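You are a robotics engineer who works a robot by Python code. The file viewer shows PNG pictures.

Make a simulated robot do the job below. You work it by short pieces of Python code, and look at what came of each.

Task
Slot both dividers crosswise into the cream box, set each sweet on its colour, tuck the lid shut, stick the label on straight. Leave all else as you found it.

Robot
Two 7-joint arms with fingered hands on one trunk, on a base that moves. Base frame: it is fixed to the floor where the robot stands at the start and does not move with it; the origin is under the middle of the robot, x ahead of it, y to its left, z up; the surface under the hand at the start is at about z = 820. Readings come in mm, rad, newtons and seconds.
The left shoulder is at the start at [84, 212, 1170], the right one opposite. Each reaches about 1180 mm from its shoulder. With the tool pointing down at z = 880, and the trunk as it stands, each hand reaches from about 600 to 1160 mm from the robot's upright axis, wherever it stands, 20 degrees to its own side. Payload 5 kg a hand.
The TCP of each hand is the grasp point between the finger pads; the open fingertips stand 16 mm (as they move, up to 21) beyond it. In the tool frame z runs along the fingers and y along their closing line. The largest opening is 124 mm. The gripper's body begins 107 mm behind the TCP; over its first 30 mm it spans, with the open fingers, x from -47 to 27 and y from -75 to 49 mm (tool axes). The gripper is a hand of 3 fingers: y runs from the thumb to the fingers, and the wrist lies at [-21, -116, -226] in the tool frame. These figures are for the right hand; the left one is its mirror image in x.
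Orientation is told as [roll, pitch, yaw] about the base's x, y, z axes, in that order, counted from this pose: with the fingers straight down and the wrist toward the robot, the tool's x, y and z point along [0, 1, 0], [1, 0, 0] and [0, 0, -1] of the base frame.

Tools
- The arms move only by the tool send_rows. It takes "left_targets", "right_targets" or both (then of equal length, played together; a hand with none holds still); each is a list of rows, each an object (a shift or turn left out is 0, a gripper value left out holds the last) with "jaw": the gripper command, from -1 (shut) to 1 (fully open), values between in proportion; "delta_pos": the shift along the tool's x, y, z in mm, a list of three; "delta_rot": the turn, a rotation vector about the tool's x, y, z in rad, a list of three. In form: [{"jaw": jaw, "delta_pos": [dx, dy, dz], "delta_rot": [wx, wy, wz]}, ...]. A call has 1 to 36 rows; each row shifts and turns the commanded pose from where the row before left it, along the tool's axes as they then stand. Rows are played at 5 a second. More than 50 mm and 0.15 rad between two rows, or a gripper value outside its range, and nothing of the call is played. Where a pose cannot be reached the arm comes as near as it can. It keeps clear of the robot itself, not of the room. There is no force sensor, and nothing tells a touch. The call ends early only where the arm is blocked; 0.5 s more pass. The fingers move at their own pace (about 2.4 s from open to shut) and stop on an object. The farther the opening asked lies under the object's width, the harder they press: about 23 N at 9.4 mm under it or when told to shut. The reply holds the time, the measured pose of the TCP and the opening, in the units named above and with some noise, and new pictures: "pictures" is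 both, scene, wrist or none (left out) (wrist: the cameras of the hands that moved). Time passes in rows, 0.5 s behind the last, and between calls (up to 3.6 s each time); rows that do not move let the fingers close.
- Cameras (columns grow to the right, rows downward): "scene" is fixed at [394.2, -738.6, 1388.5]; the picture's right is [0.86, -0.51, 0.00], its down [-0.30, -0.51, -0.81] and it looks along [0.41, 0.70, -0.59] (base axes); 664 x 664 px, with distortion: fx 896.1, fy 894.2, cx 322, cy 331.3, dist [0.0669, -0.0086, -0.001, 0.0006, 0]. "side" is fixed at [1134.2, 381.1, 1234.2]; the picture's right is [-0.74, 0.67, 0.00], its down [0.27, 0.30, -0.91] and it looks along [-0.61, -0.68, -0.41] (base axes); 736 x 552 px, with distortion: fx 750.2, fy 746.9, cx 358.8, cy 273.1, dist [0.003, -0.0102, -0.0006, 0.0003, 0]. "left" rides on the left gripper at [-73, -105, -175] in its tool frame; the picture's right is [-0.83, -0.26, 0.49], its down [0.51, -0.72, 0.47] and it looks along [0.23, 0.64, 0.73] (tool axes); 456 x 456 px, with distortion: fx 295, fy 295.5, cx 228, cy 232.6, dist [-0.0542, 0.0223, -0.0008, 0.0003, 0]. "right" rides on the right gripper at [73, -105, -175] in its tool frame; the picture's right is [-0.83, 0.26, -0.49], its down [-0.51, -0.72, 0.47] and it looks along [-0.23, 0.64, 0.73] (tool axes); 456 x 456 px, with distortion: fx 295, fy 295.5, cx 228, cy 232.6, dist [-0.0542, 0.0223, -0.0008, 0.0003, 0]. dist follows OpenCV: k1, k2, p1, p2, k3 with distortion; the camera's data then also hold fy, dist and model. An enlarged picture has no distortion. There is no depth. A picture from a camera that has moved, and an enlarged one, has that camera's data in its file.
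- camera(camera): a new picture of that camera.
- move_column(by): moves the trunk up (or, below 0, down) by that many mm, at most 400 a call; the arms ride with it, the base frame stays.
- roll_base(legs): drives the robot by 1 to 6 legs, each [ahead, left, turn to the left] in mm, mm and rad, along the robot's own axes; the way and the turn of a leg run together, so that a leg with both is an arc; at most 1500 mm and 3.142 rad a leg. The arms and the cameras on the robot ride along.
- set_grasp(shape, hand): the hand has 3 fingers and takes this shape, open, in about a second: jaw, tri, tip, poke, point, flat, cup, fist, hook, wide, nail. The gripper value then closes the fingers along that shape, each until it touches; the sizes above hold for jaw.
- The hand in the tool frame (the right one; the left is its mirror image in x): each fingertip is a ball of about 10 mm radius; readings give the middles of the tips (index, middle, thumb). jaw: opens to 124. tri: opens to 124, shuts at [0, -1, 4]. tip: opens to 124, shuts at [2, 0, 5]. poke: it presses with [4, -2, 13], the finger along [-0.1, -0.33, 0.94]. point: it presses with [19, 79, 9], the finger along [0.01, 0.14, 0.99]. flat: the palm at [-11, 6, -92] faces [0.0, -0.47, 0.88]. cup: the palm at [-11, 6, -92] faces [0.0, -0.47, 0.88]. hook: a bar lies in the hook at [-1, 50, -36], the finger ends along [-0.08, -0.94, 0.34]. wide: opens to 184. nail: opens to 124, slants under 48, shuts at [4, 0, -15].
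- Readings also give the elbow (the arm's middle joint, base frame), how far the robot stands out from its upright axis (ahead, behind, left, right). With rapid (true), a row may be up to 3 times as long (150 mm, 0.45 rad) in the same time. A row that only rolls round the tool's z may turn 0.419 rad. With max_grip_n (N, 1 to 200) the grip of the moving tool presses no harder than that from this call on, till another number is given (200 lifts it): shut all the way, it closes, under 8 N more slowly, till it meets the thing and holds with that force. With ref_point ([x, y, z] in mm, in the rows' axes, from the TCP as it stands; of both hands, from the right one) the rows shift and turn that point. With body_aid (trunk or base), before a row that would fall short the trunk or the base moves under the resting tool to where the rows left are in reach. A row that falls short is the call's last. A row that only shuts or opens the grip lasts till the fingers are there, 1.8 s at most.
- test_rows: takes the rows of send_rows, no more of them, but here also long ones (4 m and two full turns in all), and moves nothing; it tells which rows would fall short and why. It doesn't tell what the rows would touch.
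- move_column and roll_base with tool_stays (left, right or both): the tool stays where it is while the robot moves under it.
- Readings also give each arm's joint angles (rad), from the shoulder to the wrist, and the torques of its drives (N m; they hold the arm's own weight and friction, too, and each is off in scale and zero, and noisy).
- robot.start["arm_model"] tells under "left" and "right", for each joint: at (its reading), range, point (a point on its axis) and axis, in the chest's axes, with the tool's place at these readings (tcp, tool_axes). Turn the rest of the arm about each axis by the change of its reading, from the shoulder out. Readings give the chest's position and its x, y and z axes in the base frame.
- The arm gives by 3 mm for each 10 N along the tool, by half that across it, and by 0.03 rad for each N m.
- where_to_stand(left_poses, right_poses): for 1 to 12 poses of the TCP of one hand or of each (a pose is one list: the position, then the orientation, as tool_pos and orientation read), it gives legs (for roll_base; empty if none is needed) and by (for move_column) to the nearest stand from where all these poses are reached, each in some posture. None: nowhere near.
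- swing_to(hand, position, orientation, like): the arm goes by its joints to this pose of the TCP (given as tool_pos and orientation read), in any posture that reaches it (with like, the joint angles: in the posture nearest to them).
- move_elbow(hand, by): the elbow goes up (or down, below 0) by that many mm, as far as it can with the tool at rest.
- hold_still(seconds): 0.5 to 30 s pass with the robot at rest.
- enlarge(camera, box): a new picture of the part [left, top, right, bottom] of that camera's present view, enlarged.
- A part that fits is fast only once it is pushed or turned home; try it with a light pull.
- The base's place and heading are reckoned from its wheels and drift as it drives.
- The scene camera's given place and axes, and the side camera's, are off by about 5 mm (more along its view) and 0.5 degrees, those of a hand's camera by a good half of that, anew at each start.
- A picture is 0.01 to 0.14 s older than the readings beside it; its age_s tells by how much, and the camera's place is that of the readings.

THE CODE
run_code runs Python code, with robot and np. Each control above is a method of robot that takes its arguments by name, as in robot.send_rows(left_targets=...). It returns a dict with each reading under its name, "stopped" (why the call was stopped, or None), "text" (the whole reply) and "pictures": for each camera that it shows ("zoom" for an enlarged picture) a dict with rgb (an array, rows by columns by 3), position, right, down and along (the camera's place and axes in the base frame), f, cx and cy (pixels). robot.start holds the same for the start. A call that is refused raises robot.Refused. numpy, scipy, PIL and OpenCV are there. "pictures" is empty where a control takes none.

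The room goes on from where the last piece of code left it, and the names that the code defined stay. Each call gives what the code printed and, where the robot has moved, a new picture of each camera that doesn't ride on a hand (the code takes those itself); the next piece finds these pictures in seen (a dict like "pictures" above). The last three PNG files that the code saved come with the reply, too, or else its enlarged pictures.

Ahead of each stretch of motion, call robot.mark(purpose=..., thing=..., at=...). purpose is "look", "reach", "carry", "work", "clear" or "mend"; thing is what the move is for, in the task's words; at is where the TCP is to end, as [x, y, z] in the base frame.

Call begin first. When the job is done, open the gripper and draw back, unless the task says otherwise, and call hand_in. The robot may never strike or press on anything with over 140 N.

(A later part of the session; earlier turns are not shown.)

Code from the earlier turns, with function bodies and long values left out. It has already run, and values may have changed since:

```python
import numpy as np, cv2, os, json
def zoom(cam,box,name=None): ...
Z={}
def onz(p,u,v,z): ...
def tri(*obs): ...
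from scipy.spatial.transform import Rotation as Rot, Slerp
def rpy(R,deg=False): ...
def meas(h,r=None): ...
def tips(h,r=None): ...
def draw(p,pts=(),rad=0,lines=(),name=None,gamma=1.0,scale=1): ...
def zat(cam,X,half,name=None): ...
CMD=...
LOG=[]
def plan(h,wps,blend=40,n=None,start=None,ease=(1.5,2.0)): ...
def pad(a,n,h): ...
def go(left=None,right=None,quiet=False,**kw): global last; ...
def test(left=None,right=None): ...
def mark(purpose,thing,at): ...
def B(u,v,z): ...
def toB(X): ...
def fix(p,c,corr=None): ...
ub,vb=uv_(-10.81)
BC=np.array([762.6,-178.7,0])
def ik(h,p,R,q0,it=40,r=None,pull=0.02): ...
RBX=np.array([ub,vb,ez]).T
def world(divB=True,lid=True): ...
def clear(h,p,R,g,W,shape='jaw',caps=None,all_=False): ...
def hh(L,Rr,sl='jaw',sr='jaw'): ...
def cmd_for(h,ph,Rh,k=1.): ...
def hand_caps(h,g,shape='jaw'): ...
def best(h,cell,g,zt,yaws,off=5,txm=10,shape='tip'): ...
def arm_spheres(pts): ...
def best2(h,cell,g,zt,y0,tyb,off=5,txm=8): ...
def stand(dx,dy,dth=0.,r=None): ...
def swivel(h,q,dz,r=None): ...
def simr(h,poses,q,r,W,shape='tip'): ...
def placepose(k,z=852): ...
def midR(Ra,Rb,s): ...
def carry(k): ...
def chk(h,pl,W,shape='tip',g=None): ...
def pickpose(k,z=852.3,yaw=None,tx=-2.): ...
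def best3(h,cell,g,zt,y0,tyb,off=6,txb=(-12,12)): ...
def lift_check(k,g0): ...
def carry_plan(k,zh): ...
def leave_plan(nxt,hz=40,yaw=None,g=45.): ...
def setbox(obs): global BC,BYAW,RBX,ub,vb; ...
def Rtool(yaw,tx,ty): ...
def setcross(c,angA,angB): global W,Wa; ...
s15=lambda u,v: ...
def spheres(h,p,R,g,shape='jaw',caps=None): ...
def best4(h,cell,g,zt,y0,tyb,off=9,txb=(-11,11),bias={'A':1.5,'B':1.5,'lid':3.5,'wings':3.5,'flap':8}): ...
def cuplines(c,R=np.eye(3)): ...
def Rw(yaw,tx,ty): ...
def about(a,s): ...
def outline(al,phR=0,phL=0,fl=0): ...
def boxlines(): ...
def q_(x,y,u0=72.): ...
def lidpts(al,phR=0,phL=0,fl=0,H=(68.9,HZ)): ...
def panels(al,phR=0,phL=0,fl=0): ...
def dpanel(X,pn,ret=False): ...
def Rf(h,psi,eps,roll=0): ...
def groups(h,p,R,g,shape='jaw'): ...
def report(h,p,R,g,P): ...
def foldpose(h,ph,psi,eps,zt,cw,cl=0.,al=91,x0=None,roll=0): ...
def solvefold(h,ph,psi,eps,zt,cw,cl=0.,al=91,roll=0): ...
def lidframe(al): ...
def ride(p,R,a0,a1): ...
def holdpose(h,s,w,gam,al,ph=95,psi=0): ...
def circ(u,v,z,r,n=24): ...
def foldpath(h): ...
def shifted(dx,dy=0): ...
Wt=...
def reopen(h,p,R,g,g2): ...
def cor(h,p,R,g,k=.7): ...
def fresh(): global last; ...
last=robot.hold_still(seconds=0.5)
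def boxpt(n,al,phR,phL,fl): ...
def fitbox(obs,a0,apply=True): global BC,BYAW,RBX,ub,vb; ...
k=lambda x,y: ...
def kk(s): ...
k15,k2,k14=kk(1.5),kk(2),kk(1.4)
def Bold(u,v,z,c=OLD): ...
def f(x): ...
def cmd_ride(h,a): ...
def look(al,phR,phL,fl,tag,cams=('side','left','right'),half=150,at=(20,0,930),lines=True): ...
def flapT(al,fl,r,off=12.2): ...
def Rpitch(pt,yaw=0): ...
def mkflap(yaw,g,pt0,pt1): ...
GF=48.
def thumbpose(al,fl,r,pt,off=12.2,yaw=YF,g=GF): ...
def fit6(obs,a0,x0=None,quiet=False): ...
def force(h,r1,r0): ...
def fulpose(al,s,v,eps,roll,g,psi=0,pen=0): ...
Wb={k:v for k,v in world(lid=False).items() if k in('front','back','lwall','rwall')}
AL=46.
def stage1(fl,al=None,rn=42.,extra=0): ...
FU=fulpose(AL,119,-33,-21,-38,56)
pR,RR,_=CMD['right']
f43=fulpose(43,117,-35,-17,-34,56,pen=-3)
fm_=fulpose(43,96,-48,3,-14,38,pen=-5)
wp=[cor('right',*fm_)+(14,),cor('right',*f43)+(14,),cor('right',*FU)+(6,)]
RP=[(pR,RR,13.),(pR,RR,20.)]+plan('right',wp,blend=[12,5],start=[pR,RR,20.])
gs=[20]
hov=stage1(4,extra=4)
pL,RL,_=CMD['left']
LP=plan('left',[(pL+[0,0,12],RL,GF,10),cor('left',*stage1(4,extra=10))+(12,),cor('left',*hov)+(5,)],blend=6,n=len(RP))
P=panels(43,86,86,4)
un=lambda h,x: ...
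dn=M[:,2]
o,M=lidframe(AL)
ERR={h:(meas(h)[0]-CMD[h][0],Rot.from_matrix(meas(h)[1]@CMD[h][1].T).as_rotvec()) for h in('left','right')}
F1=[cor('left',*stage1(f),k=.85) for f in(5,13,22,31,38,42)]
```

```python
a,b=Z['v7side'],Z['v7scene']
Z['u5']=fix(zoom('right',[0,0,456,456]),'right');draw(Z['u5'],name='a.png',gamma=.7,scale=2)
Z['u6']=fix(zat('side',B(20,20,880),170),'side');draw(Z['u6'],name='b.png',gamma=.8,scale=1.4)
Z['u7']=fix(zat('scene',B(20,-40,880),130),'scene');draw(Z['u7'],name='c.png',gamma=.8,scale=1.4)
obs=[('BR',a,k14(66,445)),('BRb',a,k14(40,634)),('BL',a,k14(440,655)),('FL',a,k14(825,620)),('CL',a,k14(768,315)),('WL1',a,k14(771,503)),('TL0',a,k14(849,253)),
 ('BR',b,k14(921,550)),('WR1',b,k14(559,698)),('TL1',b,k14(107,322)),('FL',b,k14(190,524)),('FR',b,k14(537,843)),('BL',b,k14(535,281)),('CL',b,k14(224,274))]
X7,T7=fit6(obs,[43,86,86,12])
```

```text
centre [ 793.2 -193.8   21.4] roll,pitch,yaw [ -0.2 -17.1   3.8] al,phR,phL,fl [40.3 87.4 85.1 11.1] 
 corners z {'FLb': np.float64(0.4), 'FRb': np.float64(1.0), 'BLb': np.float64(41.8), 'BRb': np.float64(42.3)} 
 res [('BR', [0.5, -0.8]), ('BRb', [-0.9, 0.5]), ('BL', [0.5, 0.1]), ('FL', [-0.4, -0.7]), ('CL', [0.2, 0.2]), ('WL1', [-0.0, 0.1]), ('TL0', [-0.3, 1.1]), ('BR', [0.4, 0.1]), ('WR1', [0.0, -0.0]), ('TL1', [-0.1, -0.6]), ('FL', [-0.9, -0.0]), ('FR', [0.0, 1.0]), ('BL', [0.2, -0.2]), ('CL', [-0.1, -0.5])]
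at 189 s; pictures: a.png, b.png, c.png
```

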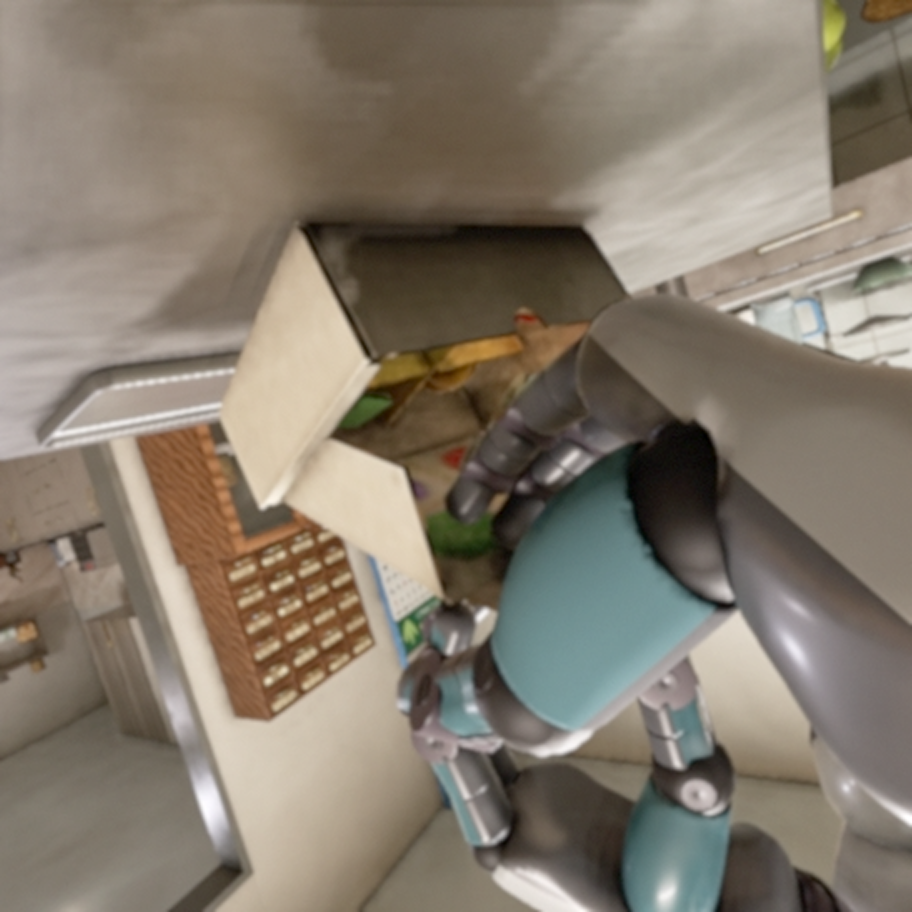

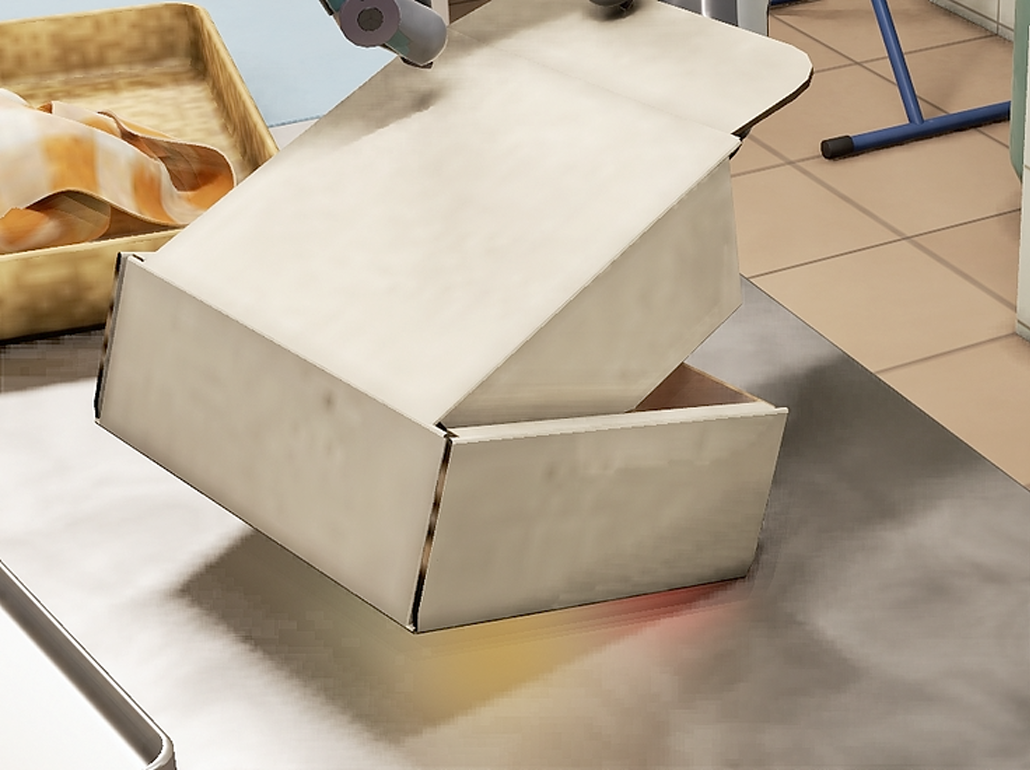

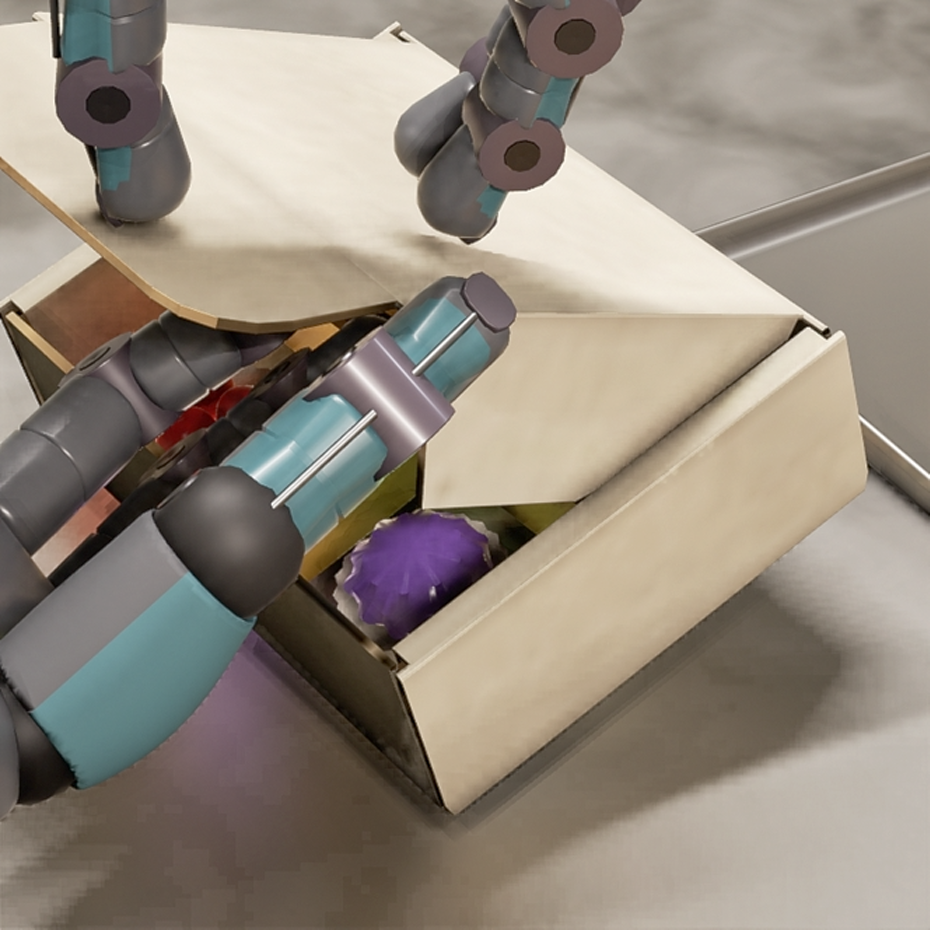

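```python
Rb6=Rot.from_euler('xyz',X7[3:6],degrees=True).as_matrix()
H,es,en,ev=lidpts(X7[6]);Ml=Rb6@np.array([es,ev,en]).T;ol=T7(H)
for h in('left','right'): print(h,[(Ml.T@(t-ol)).round(1).tolist() for t in tips(h)])
pm,Rm=meas('left');thc=pm+Rm@np.array([0,-34.6,3.2]);print('thumb',(Ml.T@(thc-ol)).round(1))
# nail tip by triangulation
n1=tri((Z['v7side'],*k14(640,168)),(Z['v7scene'],*k14(289,453)));print('nail',(Ml.T@(n1[0]-ol)).round(1),n1[1],'tool',(Rm.T@(n1[0]-pm)).round(1))
print([toB(x[0]).round(1).tolist() for x in F1])
fc=tips('right')[1]
for dl in(0,6,12,18,22):
    D=Rot.from_rotvec(Ml[:,1]*np.radians(dl)).as_matrix()
    nl=fc+D@(n1[0]-fc)+D@Ml[:,0]*np.radians(dl)*11.7*1
    hg=fc+D@(ol-fc)+D@Ml[:,0]*np.radians(dl)*11.7
    print(dl,'nail shift',(RBX.T@(nl-n1[0])).round(1),'hinge',toB(hg).round(1),'lid angle',np.degrees(np.arcsin((D@Ml)[2,0])).round(1))
```

```text
left [[117.8, -63.4, -23.7], [107.3, -40.7, -26.8], [174.0, -24.6, -8.1]]
right [[109.8, -49.3, 26.7], [121.8, -34.4, 14.7], [147.8, -103.6, -9.5]]
thumb [172.7 -25.9  -8.6]
nail [176.3 -22.1   8. ] [0.7, 0.7] tool [ -0.2 -43.8  18. ]
[[-16.5, -41.6, 1017.8], [-20.2, -41.6, 1013.2], [-23.6, -41.6, 1007.5], [-26.0, -41.6, 1001.4], [-27.2, -41.6, 996.4], [-27.7, -41.6, 993.8]]
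0 nail shift [0. 0. 0.] hinge [ 94.5   0.7 918.8] lid angle 23.2
6 nail shift [2.1 0.  5.4] hinge [ 89.2   0.7 907.3] lid angle 29.2
12 nail shift [ 4.8  0.1 10.7] hinge [ 82.8   0.6 896.5] lid angle 35.2
18 nail shift [ 8.1  0.1 15.7] hinge [ 75.3   0.5 886.5] lid angle 41.2
22 nail shift [10.6  0.2 18.9] hinge [ 69.9   0.4 880.4] lid angle 45.2
at 189 s; pictures: none, as the robot has not moved
```

```python
pL,RL,gL=CMD['left'];SL=[]
def nshift(dl):
    D=Rot.from_rotvec(Ml[:,1]*np.radians(dl)).as_matrix();return fc+D@(n1[0]-fc)+D@Ml[:,0]*np.radians(dl)*11.7-n1[0]
for dl in(1.5,4.5,8,11.5,14.5,17.5,20,22): SL.append((pL+nshift(dl),RL,gL))
nn=RBX@np.array([.66,0,.75])
for e_ in(2.5,6,10,13): SL.append((pL+nshift(22)+nn*e_,RL,gL))
mark('mend','cream box',SL[-1][0])
go(left=SL,max_grip_n=25)
look(46.5,86,86,1,'v8',at=(0,0,925),cams=('side','scene','left'),half=150)
```

```text
left pos [ 740.3 -235.9 1020.4] rpy [ -2.8   5.2 -21.8] err [-0.6  2.4 -2.1] [-0.2  0.3  0.1] gap 48.2 elbow [537.6, 172.4, 1003.7] 
   q [1.721, 0.225, -0.878, 1.791, 0.817, -1.794, 0.764] tau [40.68, -3.05, 12.31, 4.23, -0.58, 1.43, -0.06] 
   tips [[-9.6, 33.8, 5.0], [15.8, 33.0, 5.2], [-0.7, -35.2, 4.2]]
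right pos [ 721.  -272.3  965. ] rpy [-116.    35.    77.6] err [-2.9 -1.5 -0.5] [ 0.4 -0.2  0.1] gap 55.4 elbow [249.2, -735.9, 965.1] 
   q [1.126, 1.075, -0.976, 2.309, -0.349, -0.546, -0.916] tau [15.77, 16.68, 14.08, 11.1, -0.96, 0.14, 0.02] 
   tips [[8.0, 36.9, 5.2], [-15.3, 38.1, 4.9], [0.1, -38.2, 3.5]]
t 191.6 chest [76.5, -123.0, 1180.1] base [9.6, -127.3, 0.002] stopped None
at 192 s; pictures: scene, side, a.png, b.png, c.png
```

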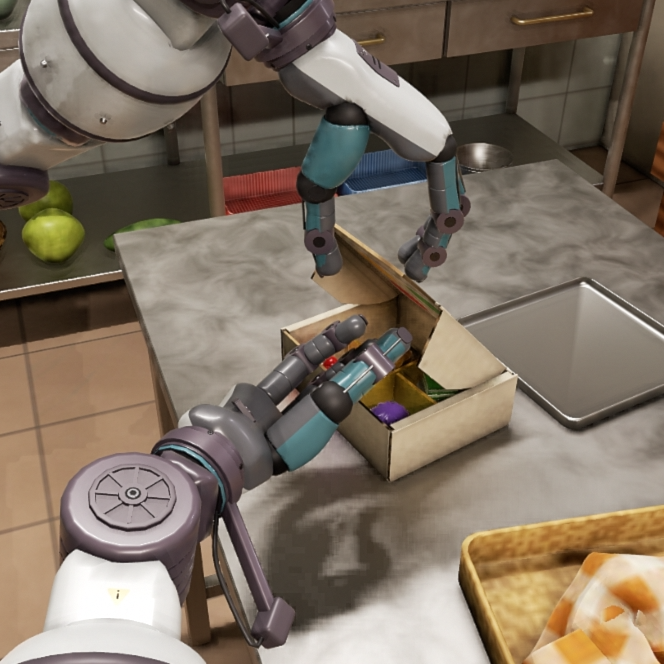

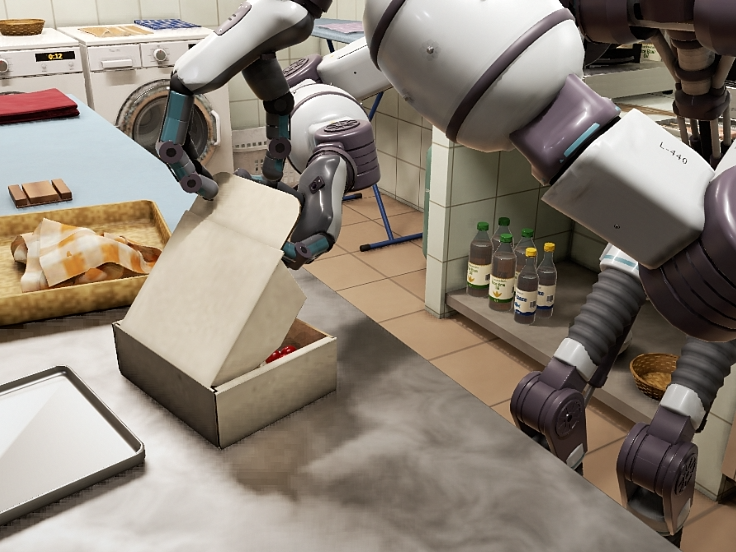

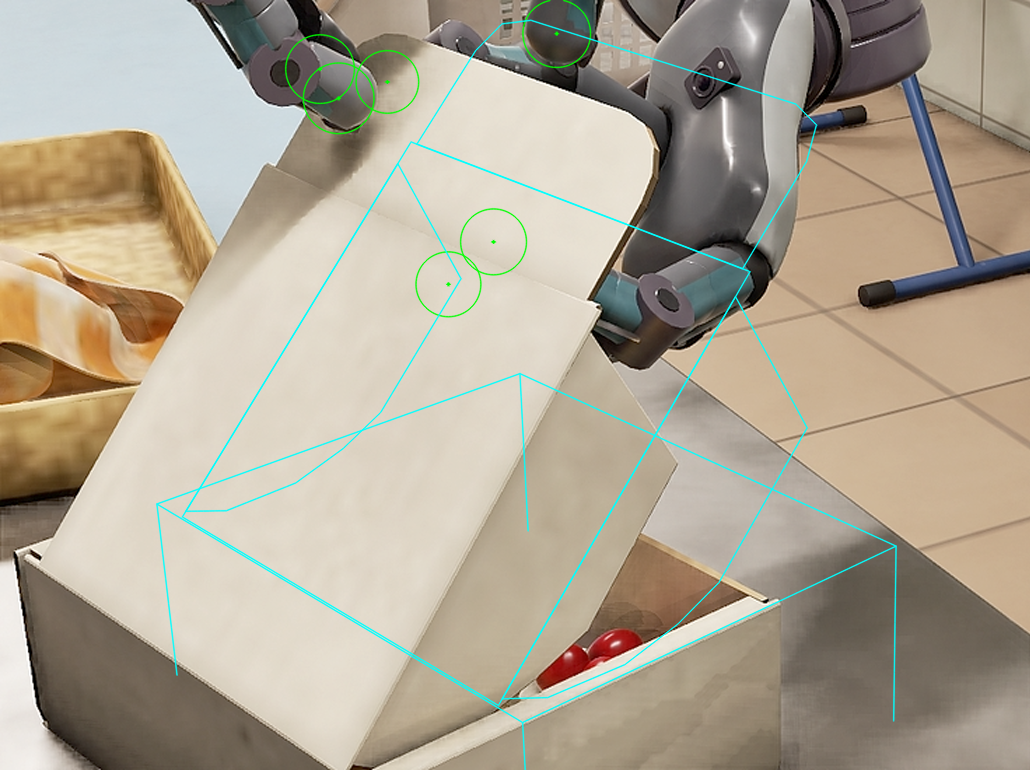

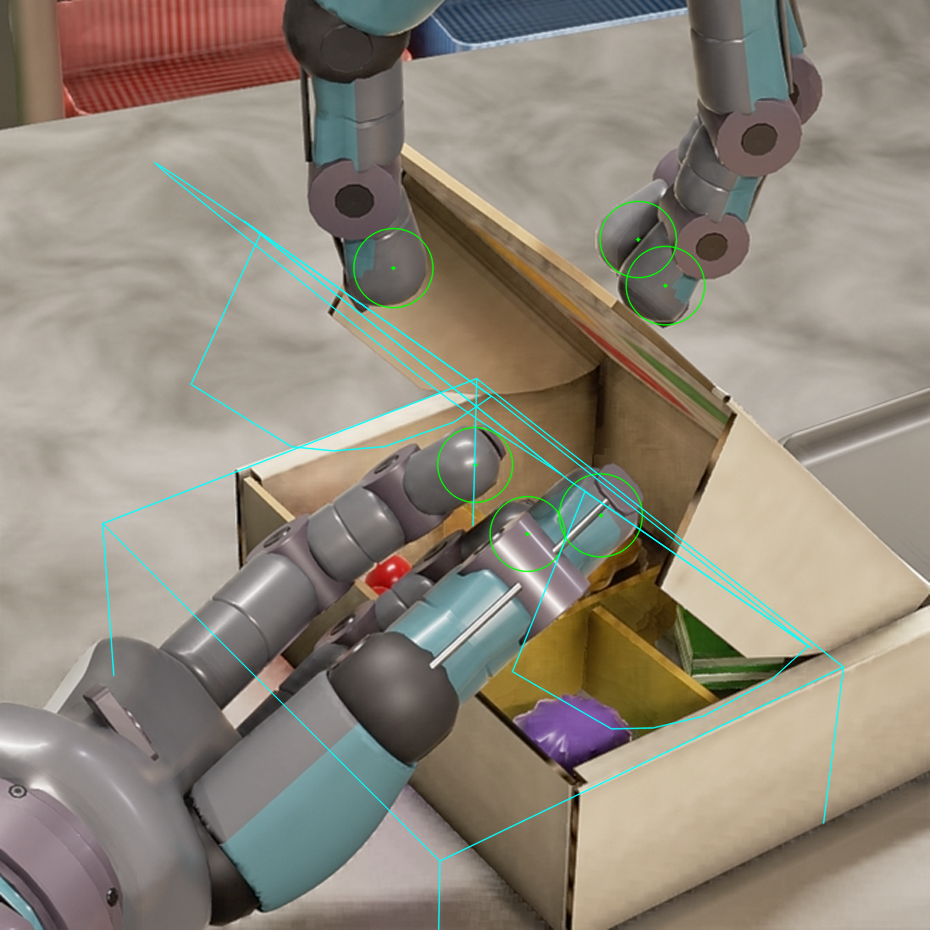

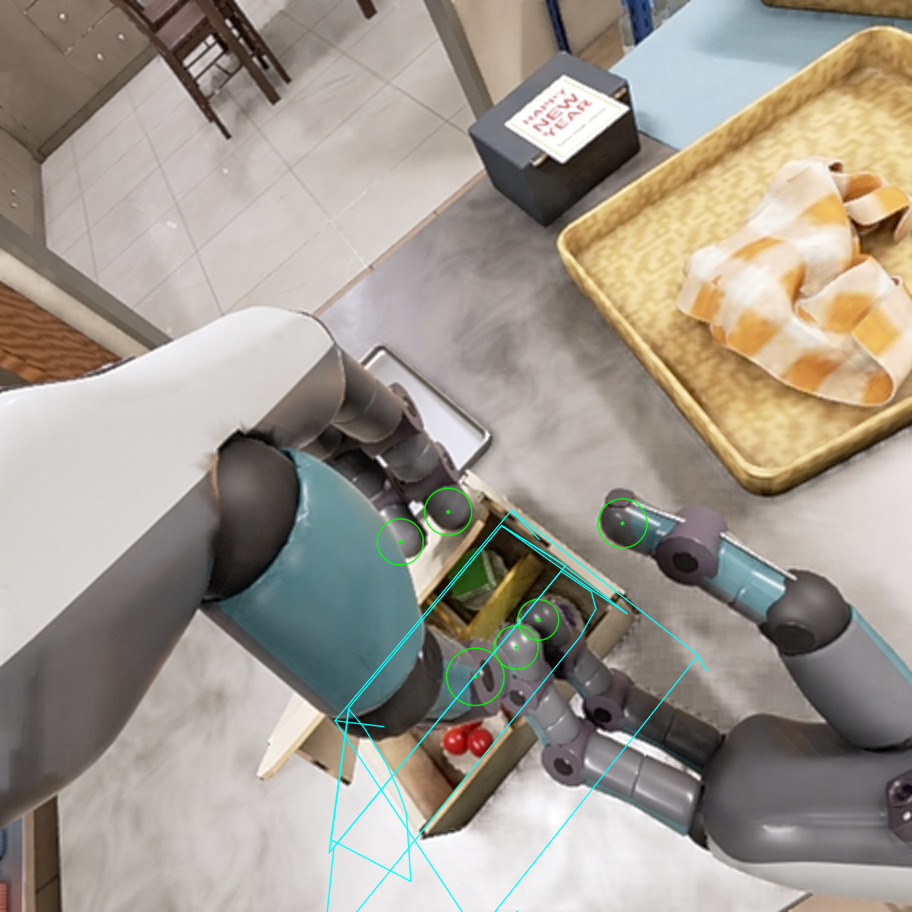

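```python
Z['t4']=fix(zat('side',B(55,0,915),150),'side');draw(Z['t4'],name='a.png',gamma=.75,scale=1.4)
Z['t5']=fix(zat('scene',B(55,0,915),140),'scene');draw(Z['t5'],name='b.png',gamma=.75,scale=1.4)
Z['t6']=fix(zoom('right',[60,40,340,320]),'right');draw(Z['t6'],name='c.png',gamma=.7,scale=2)
```

```text
at 192 s; pictures: a.png, b.png, c.png
```

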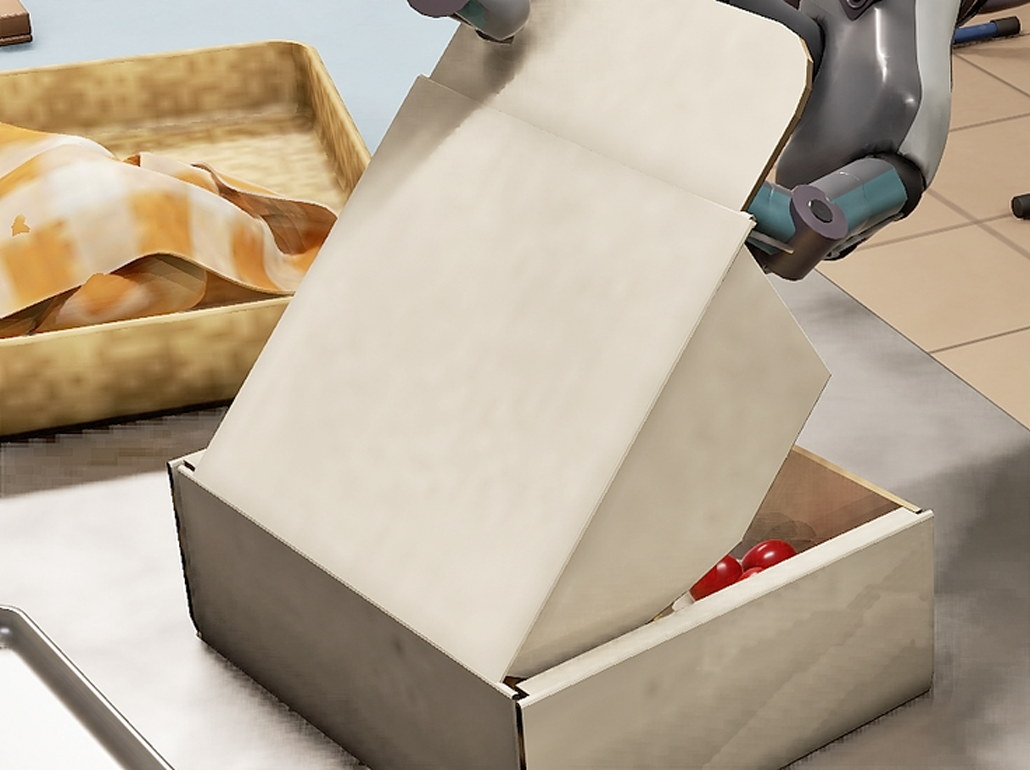

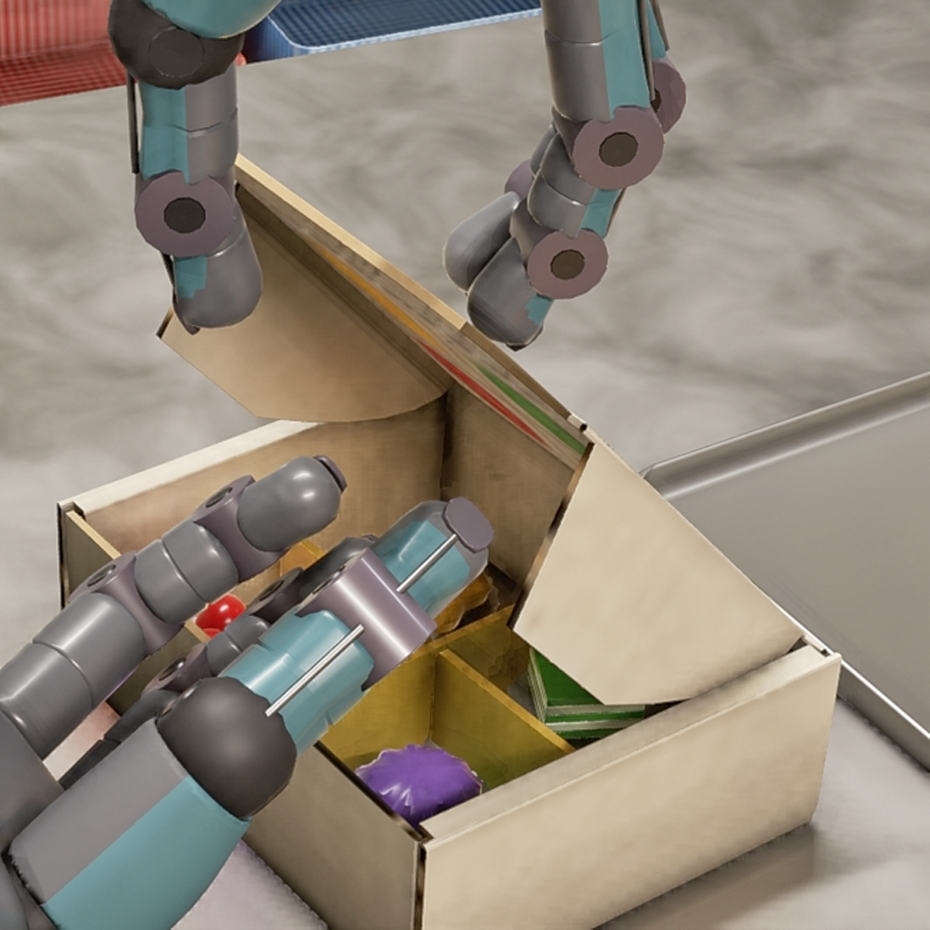

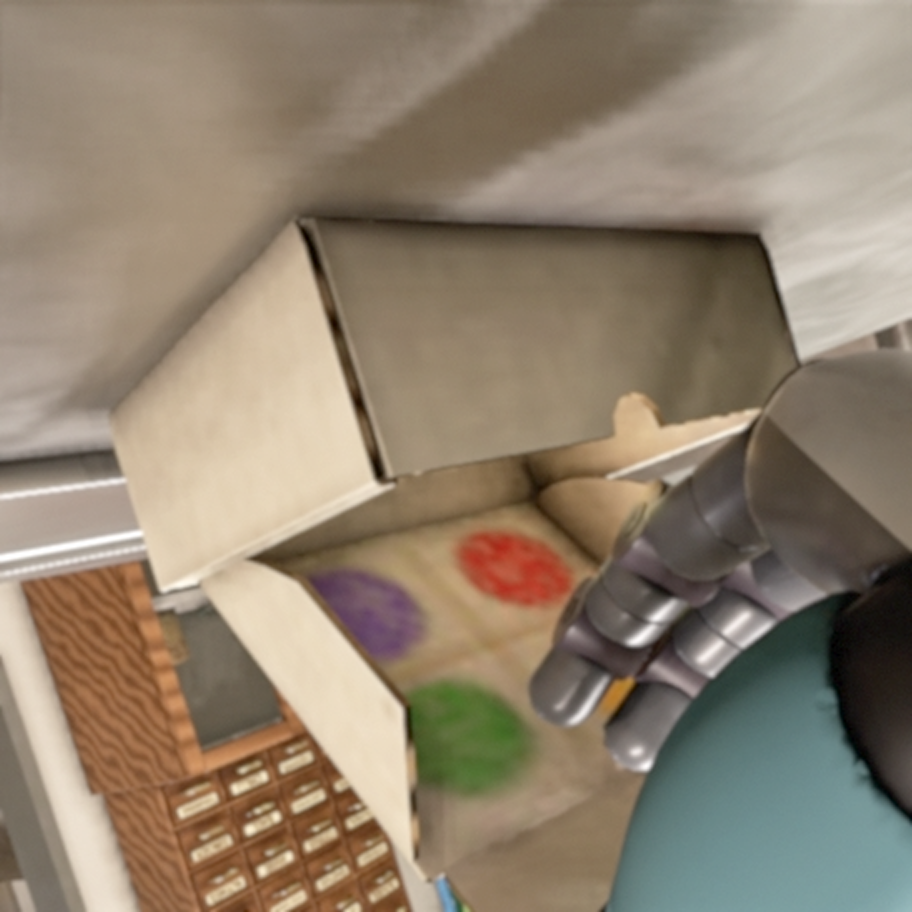

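```python
a,b,e=Z['t4'],Z['t5'],Z['t6']
obs=[('BR',a,k14(168,463)),('BRb',a,k14(197,636)),('BL',a,k14(519,702)),('FL',a,k14(935,513)),('FLb',a,k14(931,688)),('CL',a,k14(751,218)),('CR',a,k14(421,77)),('WL1',a,k14(829,376)),('WL2',a,k14(741,541)),
 ('BR',b,k14(839,656)),('BRb',b,k14(811,820)),('WR1',b,k14(512,627)),('WR2',b,k14(603,702)),('WL1',b,k14(160,335)),('WL2',b,k14(258,415)),('CR',b,k14(579,423)),('FL',b,k14(58,503)),('FR',b,k14(422,846)),('TR1',b,k14(463,326)),('FR',e,k2(378,484)),('FRb',e,k2(298,220)),('FLb',e,k2(762,236)),('BRb',e,k2(111,411)),('BR',e,k2(160,590))]
ang=fitbox(obs,[54,84,84,0]);AL=ang[0]
o,M=lidframe(AL)
for h in('left','right'): print(h,[(M.T@(t-o)).round(1).tolist() for t in tips(h)],[toB(t).round().tolist() for t in tips(h)])
Wb={k:v for k,v in world(lid=False).items() if k in('front','back','lwall','rwall')};Wb['table']=Wt['table']
print(report('left',*meas('left'),48,panels(*ang)))
print('from start',np.linalg.norm(BC[:2]-[762.6,-178.7]))
draw(b,lines=outline(*ang)+boxlines(),name='a.png',gamma=.75,scale=1.4)
sc_=fix(seen['scene'],'scene');print('tray near corners',[toB(onz(sc_,*uv,832.5)).round() for uv in[(456,322),(572,424),(584,279)]])
```

```text
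box [ 794.2 -194.6] yaw 2.57 al,phR,phL,fl [49.6 86.8 84.7  7.1] res mm [('BR', [0.3, -0.2]), ('BRb', [-0.9, 0.5]), ('BL', [0.1, 0.1]), ('FL', [-0.9, -0.3]), ('FLb', [0.6, 1.1]), ('CL', [-0.1, -0.2]), ('CR', [-0.2, -0.4]), ('WL1', [-0.3, -0.2]), ('WL2', [-0.6, 0.0]), ('BR', [0.1, 0.0]), ('BRb', [0.6, 0.4]), ('WR1', [-0.1, 0.5]), ('WR2', [-0.3, 0.0]), ('WL1', [-0.1, 0.4]), ('WL2', [-1.3, -0.7]), ('CR', [1.6, 1.3]), ('FL', [0.0, 0.5]), ('FR', [0.9, 1.0]), ('TR1', [-9.0, -1.0]), ('FR', [1.4, 1.7]), ('FRb', [0.9, 0.2]), ('FLb', [1.2, 0.6]), ('BRb', [-0.3, 3.4]), ('BR', [2.3, 2.5])]
left [[165.0, -61.6, -11.5], [157.8, -38.1, -17.9], [208.2, -25.1, 29.1]] [[-29.0, -62.0, 1013.0], [-20.0, -38.0, 1012.0], [-88.0, -25.0, 1019.0]]
right [[130.3, -50.0, 60.4], [147.2, -34.8, 54.9], [179.9, -104.6, 44.1]] [[-62.0, -50.0, 940.0], [-68.0, -35.0, 956.0], [-81.0, -105.0, 988.0]]
itip/flap 3.5 @[-60, 29]
from start 35.32423555090043
tray near corners [array([126.,  54., 832.]), array([ 108., -129.,  832.]), array([301.,  39., 832.])]
at 192 s; pictures: a.png
```

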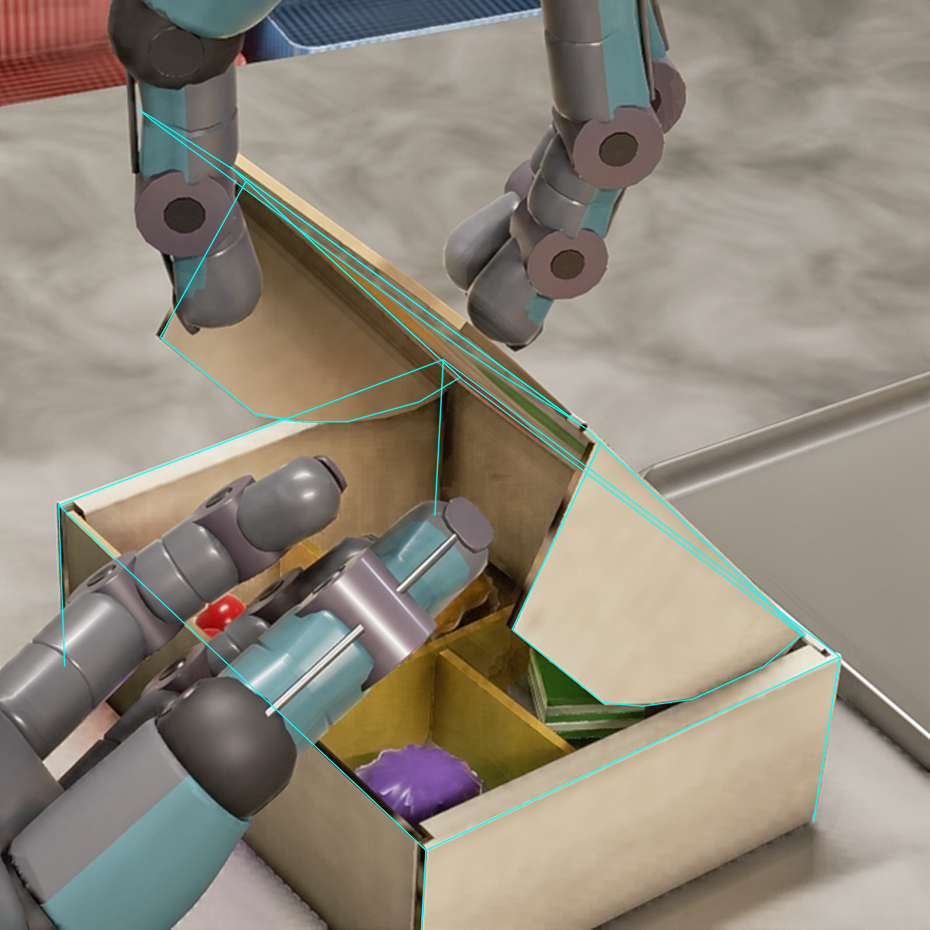

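```python
VF=-33.;SF=46.
def tipz(g): return np.interp(g,[0,60,100,124],[4,5,5,4.7]),np.interp(g,[0,60,100,124],[3,3.3,3,2])
def span(al,fl,r,beta,sf=SF,dT=0.,dF=0.,v=None):
    v=VF if v is None else v
    T=flapT(al,fl,r,12.4+dT);T[1]=v;T=B(*T);o,M=lidframe(al);F=o+M@np.array([sf,v,-(11.7+dF)])
    L=np.linalg.norm(F-T);g=np.sqrt(L*L-16**2-1.5**2)-19.5;zf,zt=tipz(g)
    tt=np.array([0,-(10+g/2),zt]);tf=np.array([16,9.5+g/2,zf])
    e1=(F-T)/L;e3=np.cross(e1,vb);e3=-e3/np.linalg.norm(e3);e3=e3*np.cos(np.radians(beta))-vb*np.sin(np.radians(beta));Ew=np.array([e1,np.cross(e3,e1),e3]).T
    d1=(tf-tt)/np.linalg.norm(tf-tt);d3=np.array([0,0,1.]);d3-=d1*(d3@d1);d3/=np.linalg.norm(d3);Et=np.array([d1,np.cross(d3,d1),d3]).T
    R=Ew@Et.T;return T-R@tt,R,g
AL=47.
FU=fulpose(AL,119,VF,-21,-38,56)
for beta in(10,25,40,50):
    for al,fl,r in[(47,0,42),(47,45,37),(47,85,32),(21,105,28)]:
        x=span(al,fl,r,beta);q,ep,er,pts=ik('left',x[0],x[1],last['left_joint angles'],it=120)
        print(beta,al,fl,toB(x[0]).round(),round(x[2]),rpy(x[1],True).round(),np.round(q,2).tolist(),round(ep,1),pts[3].round(),'|',report('left',*x,panels(al,86,86,fl)))
```

```text
10 47 0 [  5. -40. 973.] 110 [-17.  45.  -7.] [1.85, 0.11, -0.93, 1.1, 1.28, -1.88, 0.95] 0.0 [ 559.  116. 1059.] | ttip/flap -0.4 @[-33, 42]; mtip/lid 0.4 @[47, -33]
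10 47 45 [ -4. -40. 961.] 106 [-14.  31.  -6.] [1.7, 0.12, -0.79, 1.36, 0.98, -1.89, 0.95] 0.1 [539. 122. 996.] | ttip/flap -0.2 @[-33, 37]; mtip/lid 0.3 @[47, -33]
10 47 85 [ -3. -40. 950.] 91 [-13.  22.  -6.] [1.66, 0.16, -0.81, 1.49, 0.88, -1.8, 0.94] 0.0 [529. 141. 977.] | ttip/flap 0.0 @[-33, 32]; mtip/lid 0.3 @[47, -33]
10 21 105 [-22. -40. 910.] 81 [-9. -6. -6.] [1.53, 0.3, -0.97, 1.86, 0.47, -1.56, 1.04] 0.0 [488. 203. 923.] | tip/lid 7.2 @[134, -20]; ttip/flap 0.0 @[-33, 28]; mtip/lid 0.3 @[47, -33]
25 47 0 [  6. -39. 975.] 110 [-31.  43.  -6.] [1.64, 0.08, -0.59, 1.26, 1.07, -1.91, 1.07] 0.0 [530. 108. 973.] | ttip/flap -0.4 @[-33, 42]; mtip/lid 0.5 @[47, -33]
25 47 45 [ -4. -39. 963.] 106 [-29.  30.  -5.] [1.58, 0.15, -0.65, 1.48, 0.97, -1.79, 1.07] 0.0 [514. 141. 946.] | ttip/flap -0.2 @[-33, 37]; mtip/lid 0.4 @[47, -33]
25 47 85 [ -3. -39. 952.] 91 [-28.  20.  -5.] [1.53, 0.19, -0.68, 1.59, 0.88, -1.69, 1.04] 0.0 [501. 159. 928.] | ttip/flap 0.0 @[-33, 32]; mtip/lid 0.4 @[47, -33]
25 21 105 [-22. -38. 911.] 81 [-24.  -8.  -5.] [1.37, 0.33, -0.81, 1.91, 0.5, -1.37, 1.04] 0.1 [445. 221. 872.] | tmid/lid 7.8 @[134, -21]; ttip/flap 0.0 @[-33, 28]; mtip/lid 0.3 @[47, -33]
40 47 0 [  7. -37. 975.] 110 [-44.  42.  -4.] [1.52, 0.11, -0.49, 1.41, 1.07, -1.8, 1.23] 0.0 [502. 128. 923.] | ttip/flap -0.3 @[-33, 42]; mtip/lid 0.6 @[47, -33]
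40 47 45 [ -3. -37. 964.] 106 [-43.  28.  -3.] [1.46, 0.2, -0.56, 1.59, 0.99, -1.64, 1.2] 0.1 [483. 165. 901.] | ttip/flap -0.2 @[-33, 37]; mtip/lid 0.5 @[47, -33]
40 47 85 [ -2. -37. 953.] 91 [-42.  19.  -3.] [1.42, 0.24, -0.6, 1.68, 0.91, -1.52, 1.14] 0.0 [468. 183. 886.] | ttip/flap 0.0 @[-33, 32]; mtip/lid 0.4 @[47, -33]
40 21 105 [-22. -36. 912.] 81 [-39. -10.  -4.] [1.21, 0.33, -0.66, 1.93, 0.56, -1.16, 1.02] 0.2 [395. 223. 822.] | tmid/lid 7.5 @[134, -10]; ttip/flap 0.0 @[-33, 28]; mtip/lid 0.3 @[47, -33]
50 47 0 [  8. -35. 976.] 110 [-53.  41.  -2.] [1.44, 0.14, -0.45, 1.51, 1.07, -1.69, 1.34] 0.0 [480. 142. 892.] | ttip/flap -0.3 @[-33, 42]; mtip/lid 0.6 @[47, -33]
50 47 45 [ -3. -35. 964.] 106 [-52.  27.  -2.] [1.38, 0.22, -0.52, 1.66, 0.99, -1.52, 1.28] 0.0 [458. 176. 872.] | ttip/flap -0.1 @[-33, 37]; mtip/lid 0.5 @[47, -33]
50 47 85 [ -2. -35. 953.] 91 [-52.  18.  -2.] [1.33, 0.25, -0.53, 1.73, 0.92, -1.4, 1.19] 0.0 [441. 189. 855.] | ttip/flap 0.0 @[-33, 32]; mtip/lid 0.4 @[47, -33]
50 21 105 [-22. -35. 913.] 81 [-49. -11.  -3.] [1.11, 0.31, -0.57, 1.93, 0.62, -1.01, 0.98] 0.0 [361. 216. 793.] | tmid/lid 7.0 @[134, -1]; ttip/flap 0.0 @[-33, 28]; mtip/lid 0.3 @[47, -33]
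at 192 s; pictures: none, as the robot has not moved
```

```python
BETA=30.;AL=48.
ERR={h:(meas(h)[0]-CMD[h][0],Rot.from_matrix(meas(h)[1]@CMD[h][1].T).as_rotvec()) for h in('left','right')}
ERR['left']=(np.array([-2.,1.5,-.5]),ERR['left'][1]);ERR['right']=(np.array([-3.5,-.7,-.5]),ERR['right'][1])
def steps(pl,g0,mn=3.4):
    out=[];g=g0;gend=pl[-1][2]
    for p,R,x in pl:
        if abs(x-g)>=mn and (abs(gend-x)>=mn or x==gend): g=x
        elif abs(gend-x)<mn and abs(gend-g)>=mn: g=gend
        out.append((p,R,g))
    return out
pL,RL,gL=CMD['left']
s0=span(AL,0,41,BETA,dT=1.5,dF=5);o,M=lidframe(AL);nout=-M[:,2]
c0=cor('left',*s0,k=1)
wp=[(pL+[2,0,26],RL,54,14),(B(-12,-38,1030),midR(RL,c0[1],.55),92,28),(c0[0]+26*nout,c0[1],c0[2],28),(c0[0],c0[1],c0[2],8)]
LP=steps(plan('left',wp,blend=[12,25,12]),gL)
FU=fulpose(AL,120,VF,-21,-38,56,pen=-2.8);cF=cor('right',*FU,k=1)
RP=plan('right',[(cF[0]+10*M[:,2],cF[1],56,14),(cF[0],cF[1],56,5)],blend=6,n=len(LP)-3)
un=lambda h,x:(x[0]+ERR[h][0],x[1],x[2])
for a_ in(49.6,54,57):
    P=panels(a_,86,86,1);print(a_,[round(min(dpanel(spheres('left',*un('left',x))[0],pn).min() for pn in P.values())) for x in LP])
print([round(x[2]) for x in LP]);P=panels(49,86,86,1)
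print([round(min(dpanel(spheres('right',*un('right',x))[0],pn).min() for pn in P.values())) for x in RP],[clear('right',*un('right',x),Wb,'jaw')[0] for x in RP])
print([round(hh(l,r_)[0]) for l,r_ in zip(LP,pad(RP,len(LP),'right'))])
print(simr('left',LP,np.array(last['left_joint angles']),last,Wt)[1:4])
t=test(left=LP+[span(AL,f,r_,BETA) for f,r_ in((30,38),(60,35),(85,32))],right=RP)
```

```text
49.6 [3, 14, 24, 29, 26, 22, 17, 12, 15, 19, 12, 4, -1, -3]
54 [-10, 0, 11, 18, 24, 24, 16, 6, 1, 5, -2, -9, -10, -11]
57 [-10, -10, 1, 9, 17, 21, 19, 6, -5, -4, -11, -11, -11, -10]
[48, 52, 59, 68, 77, 87, 94, 99, 104, 109, 109, 109, 109, 109]
[26, 23, 21, 20, 19, 16, 13, 10, 8, 6, 5] [33.3, 28.7, 24.4, 20.8, 18.5, 18.2, 19.5, 21.3, 23.4, 25.0, 25.6]
[48, 52, 57, 58, 60, 56, 54, 56, 59, 57, 50, 46, 43, 42]
((149, 'table', 12), np.float64(0.0), np.float64(0.18))
17 rows: every row is in reach
left fingertips at the last pose, as now bent (base frame): [[824.0, -244.0, 941.0], [821.0, -222.0, 928.0], [759.0, -231.0, 961.0]]
right fingertips at the last pose, as now bent (base frame): [[782.0, -242.0, 942.0], [775.0, -227.0, 959.0], [764.0, -298.0, 991.0]]
at 192 s; pictures: scene, side
```

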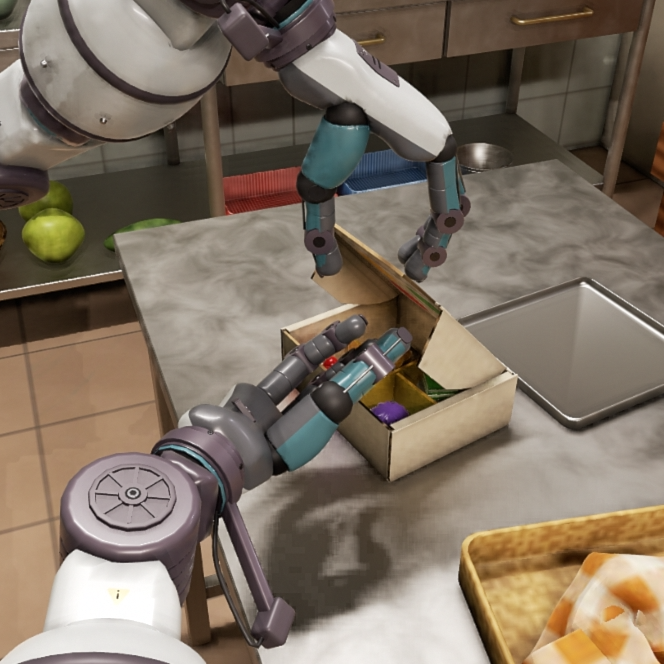

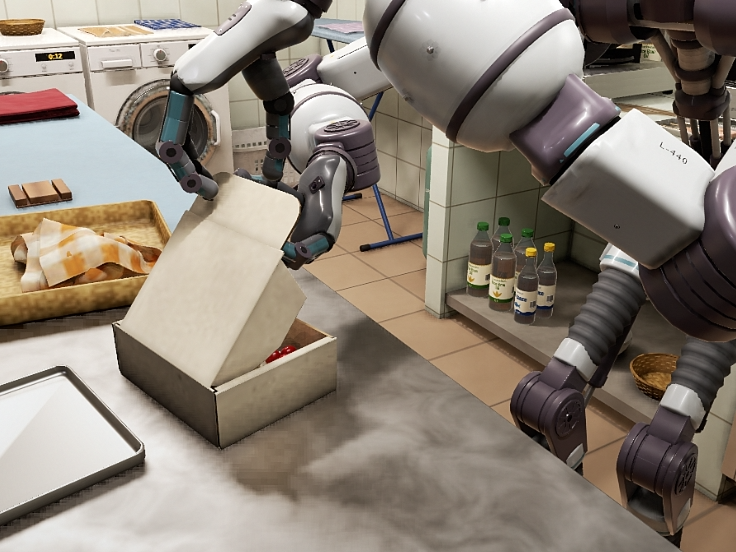

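```python
wp=[(pL+[2,0,28],RL,54,14),(B(-12,-38,1044),midR(RL,c0[1],.55),92,28),(c0[0]+40*nout,c0[1],c0[2],28),(c0[0]+12*nout,c0[1],c0[2],18),(c0[0],c0[1],c0[2],7)]
LP=steps(plan('left',wp,blend=[12,25,14,0]),gL)
RP=plan('right',[(cF[0]+10*M[:,2],cF[1],56,14),(cF[0],cF[1],56,5)],blend=6,n=len(LP)-4)
for a_ in(49.6,54,57):
    P=panels(a_,86,86,1);print(a_,[round(min(dpanel(spheres('left',*un('left',x))[0],pn).min() for pn in P.values())) for x in LP])
t=test(left=LP,right=RP)
if 'every row' in t['text']:
    mark('mend','lid',LP[-1][0])
    go(left=LP,right=RP,max_grip_n=30)
    look(AL,86,86,0,'v9',at=(0,0,935),cams=('side','scene'),half=150)
    for h in('left','right'): print(h,[(M.T@(t-o)).round(1).tolist() for t in tips(h)])
```

```text
49.6 [4, 14, 26, 34, 33, 32, 29, 25, 28, 31, 13, 4, -2, -3]
54 [-10, 0, 12, 21, 29, 31, 26, 16, 14, 17, 0, -10, -10, -11]
57 [-10, -9, 2, 12, 21, 27, 26, 13, 6, 8, -9, -11, -11, -10]
14 rows: every row is in reach
left fingertips at the last pose, as now bent (base frame): [[832.0, -245.0, 955.0], [824.0, -223.0, 945.0], [779.0, -232.0, 998.0]]
right fingertips at the last pose, as now bent (base frame): [[782.0, -243.0, 942.0], [775.0, -227.0, 959.0], [764.0, -298.0, 991.0]]
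left pos [ 806.7 -231.3  987.2] rpy [-35.   40.6  -4.6] err [-2.   2.3  8.8] [-0.1 -1.2  0.3] gap 109.4 elbow [539.7, 183.5, 1019.7] 
   q [1.749, 0.246, -0.857, 1.312, 1.34, -1.665, 1.197] tau [30.54, 1.49, 1.56, 0.37, -1.81, -0.04, -0.22] 
   tips [[-7.6, 58.4, 5.8], [13.9, 66.9, 4.4], [-1.6, -74.7, 0.2]]
right pos [ 768.9 -267.5  968. ] rpy [-116.2   35.    76.9] err [-2.2 -0.4  0.4] [ 0.4 -0.4  0.2] gap 55.4 elbow [283.1, -722.9, 960.4] 
   q [1.211, 1.011, -1.005, 2.197, -0.286, -0.511, -0.958] tau [18.37, 14.39, 15.39, 10.85, -0.85, 0.11, -0.06] 
   tips [[8.0, 36.9, 5.2], [-15.3, 38.1, 4.9], [0.1, -38.2, 3.5]]
t 195.8 chest [74.7, -122.3, 1180.9] base [9.6, -127.3, 0.002] stopped None
left [[61.7, -52.2, -34.7], [50.3, -33.8, -26.4], [192.6, -31.7, -20.1]]
right [[101.8, -47.5, 18.9], [118.4, -32.3, 12.9], [151.3, -101.9, 1.7]]
at 196 s; pictures: scene, side, a.png, b.png
```

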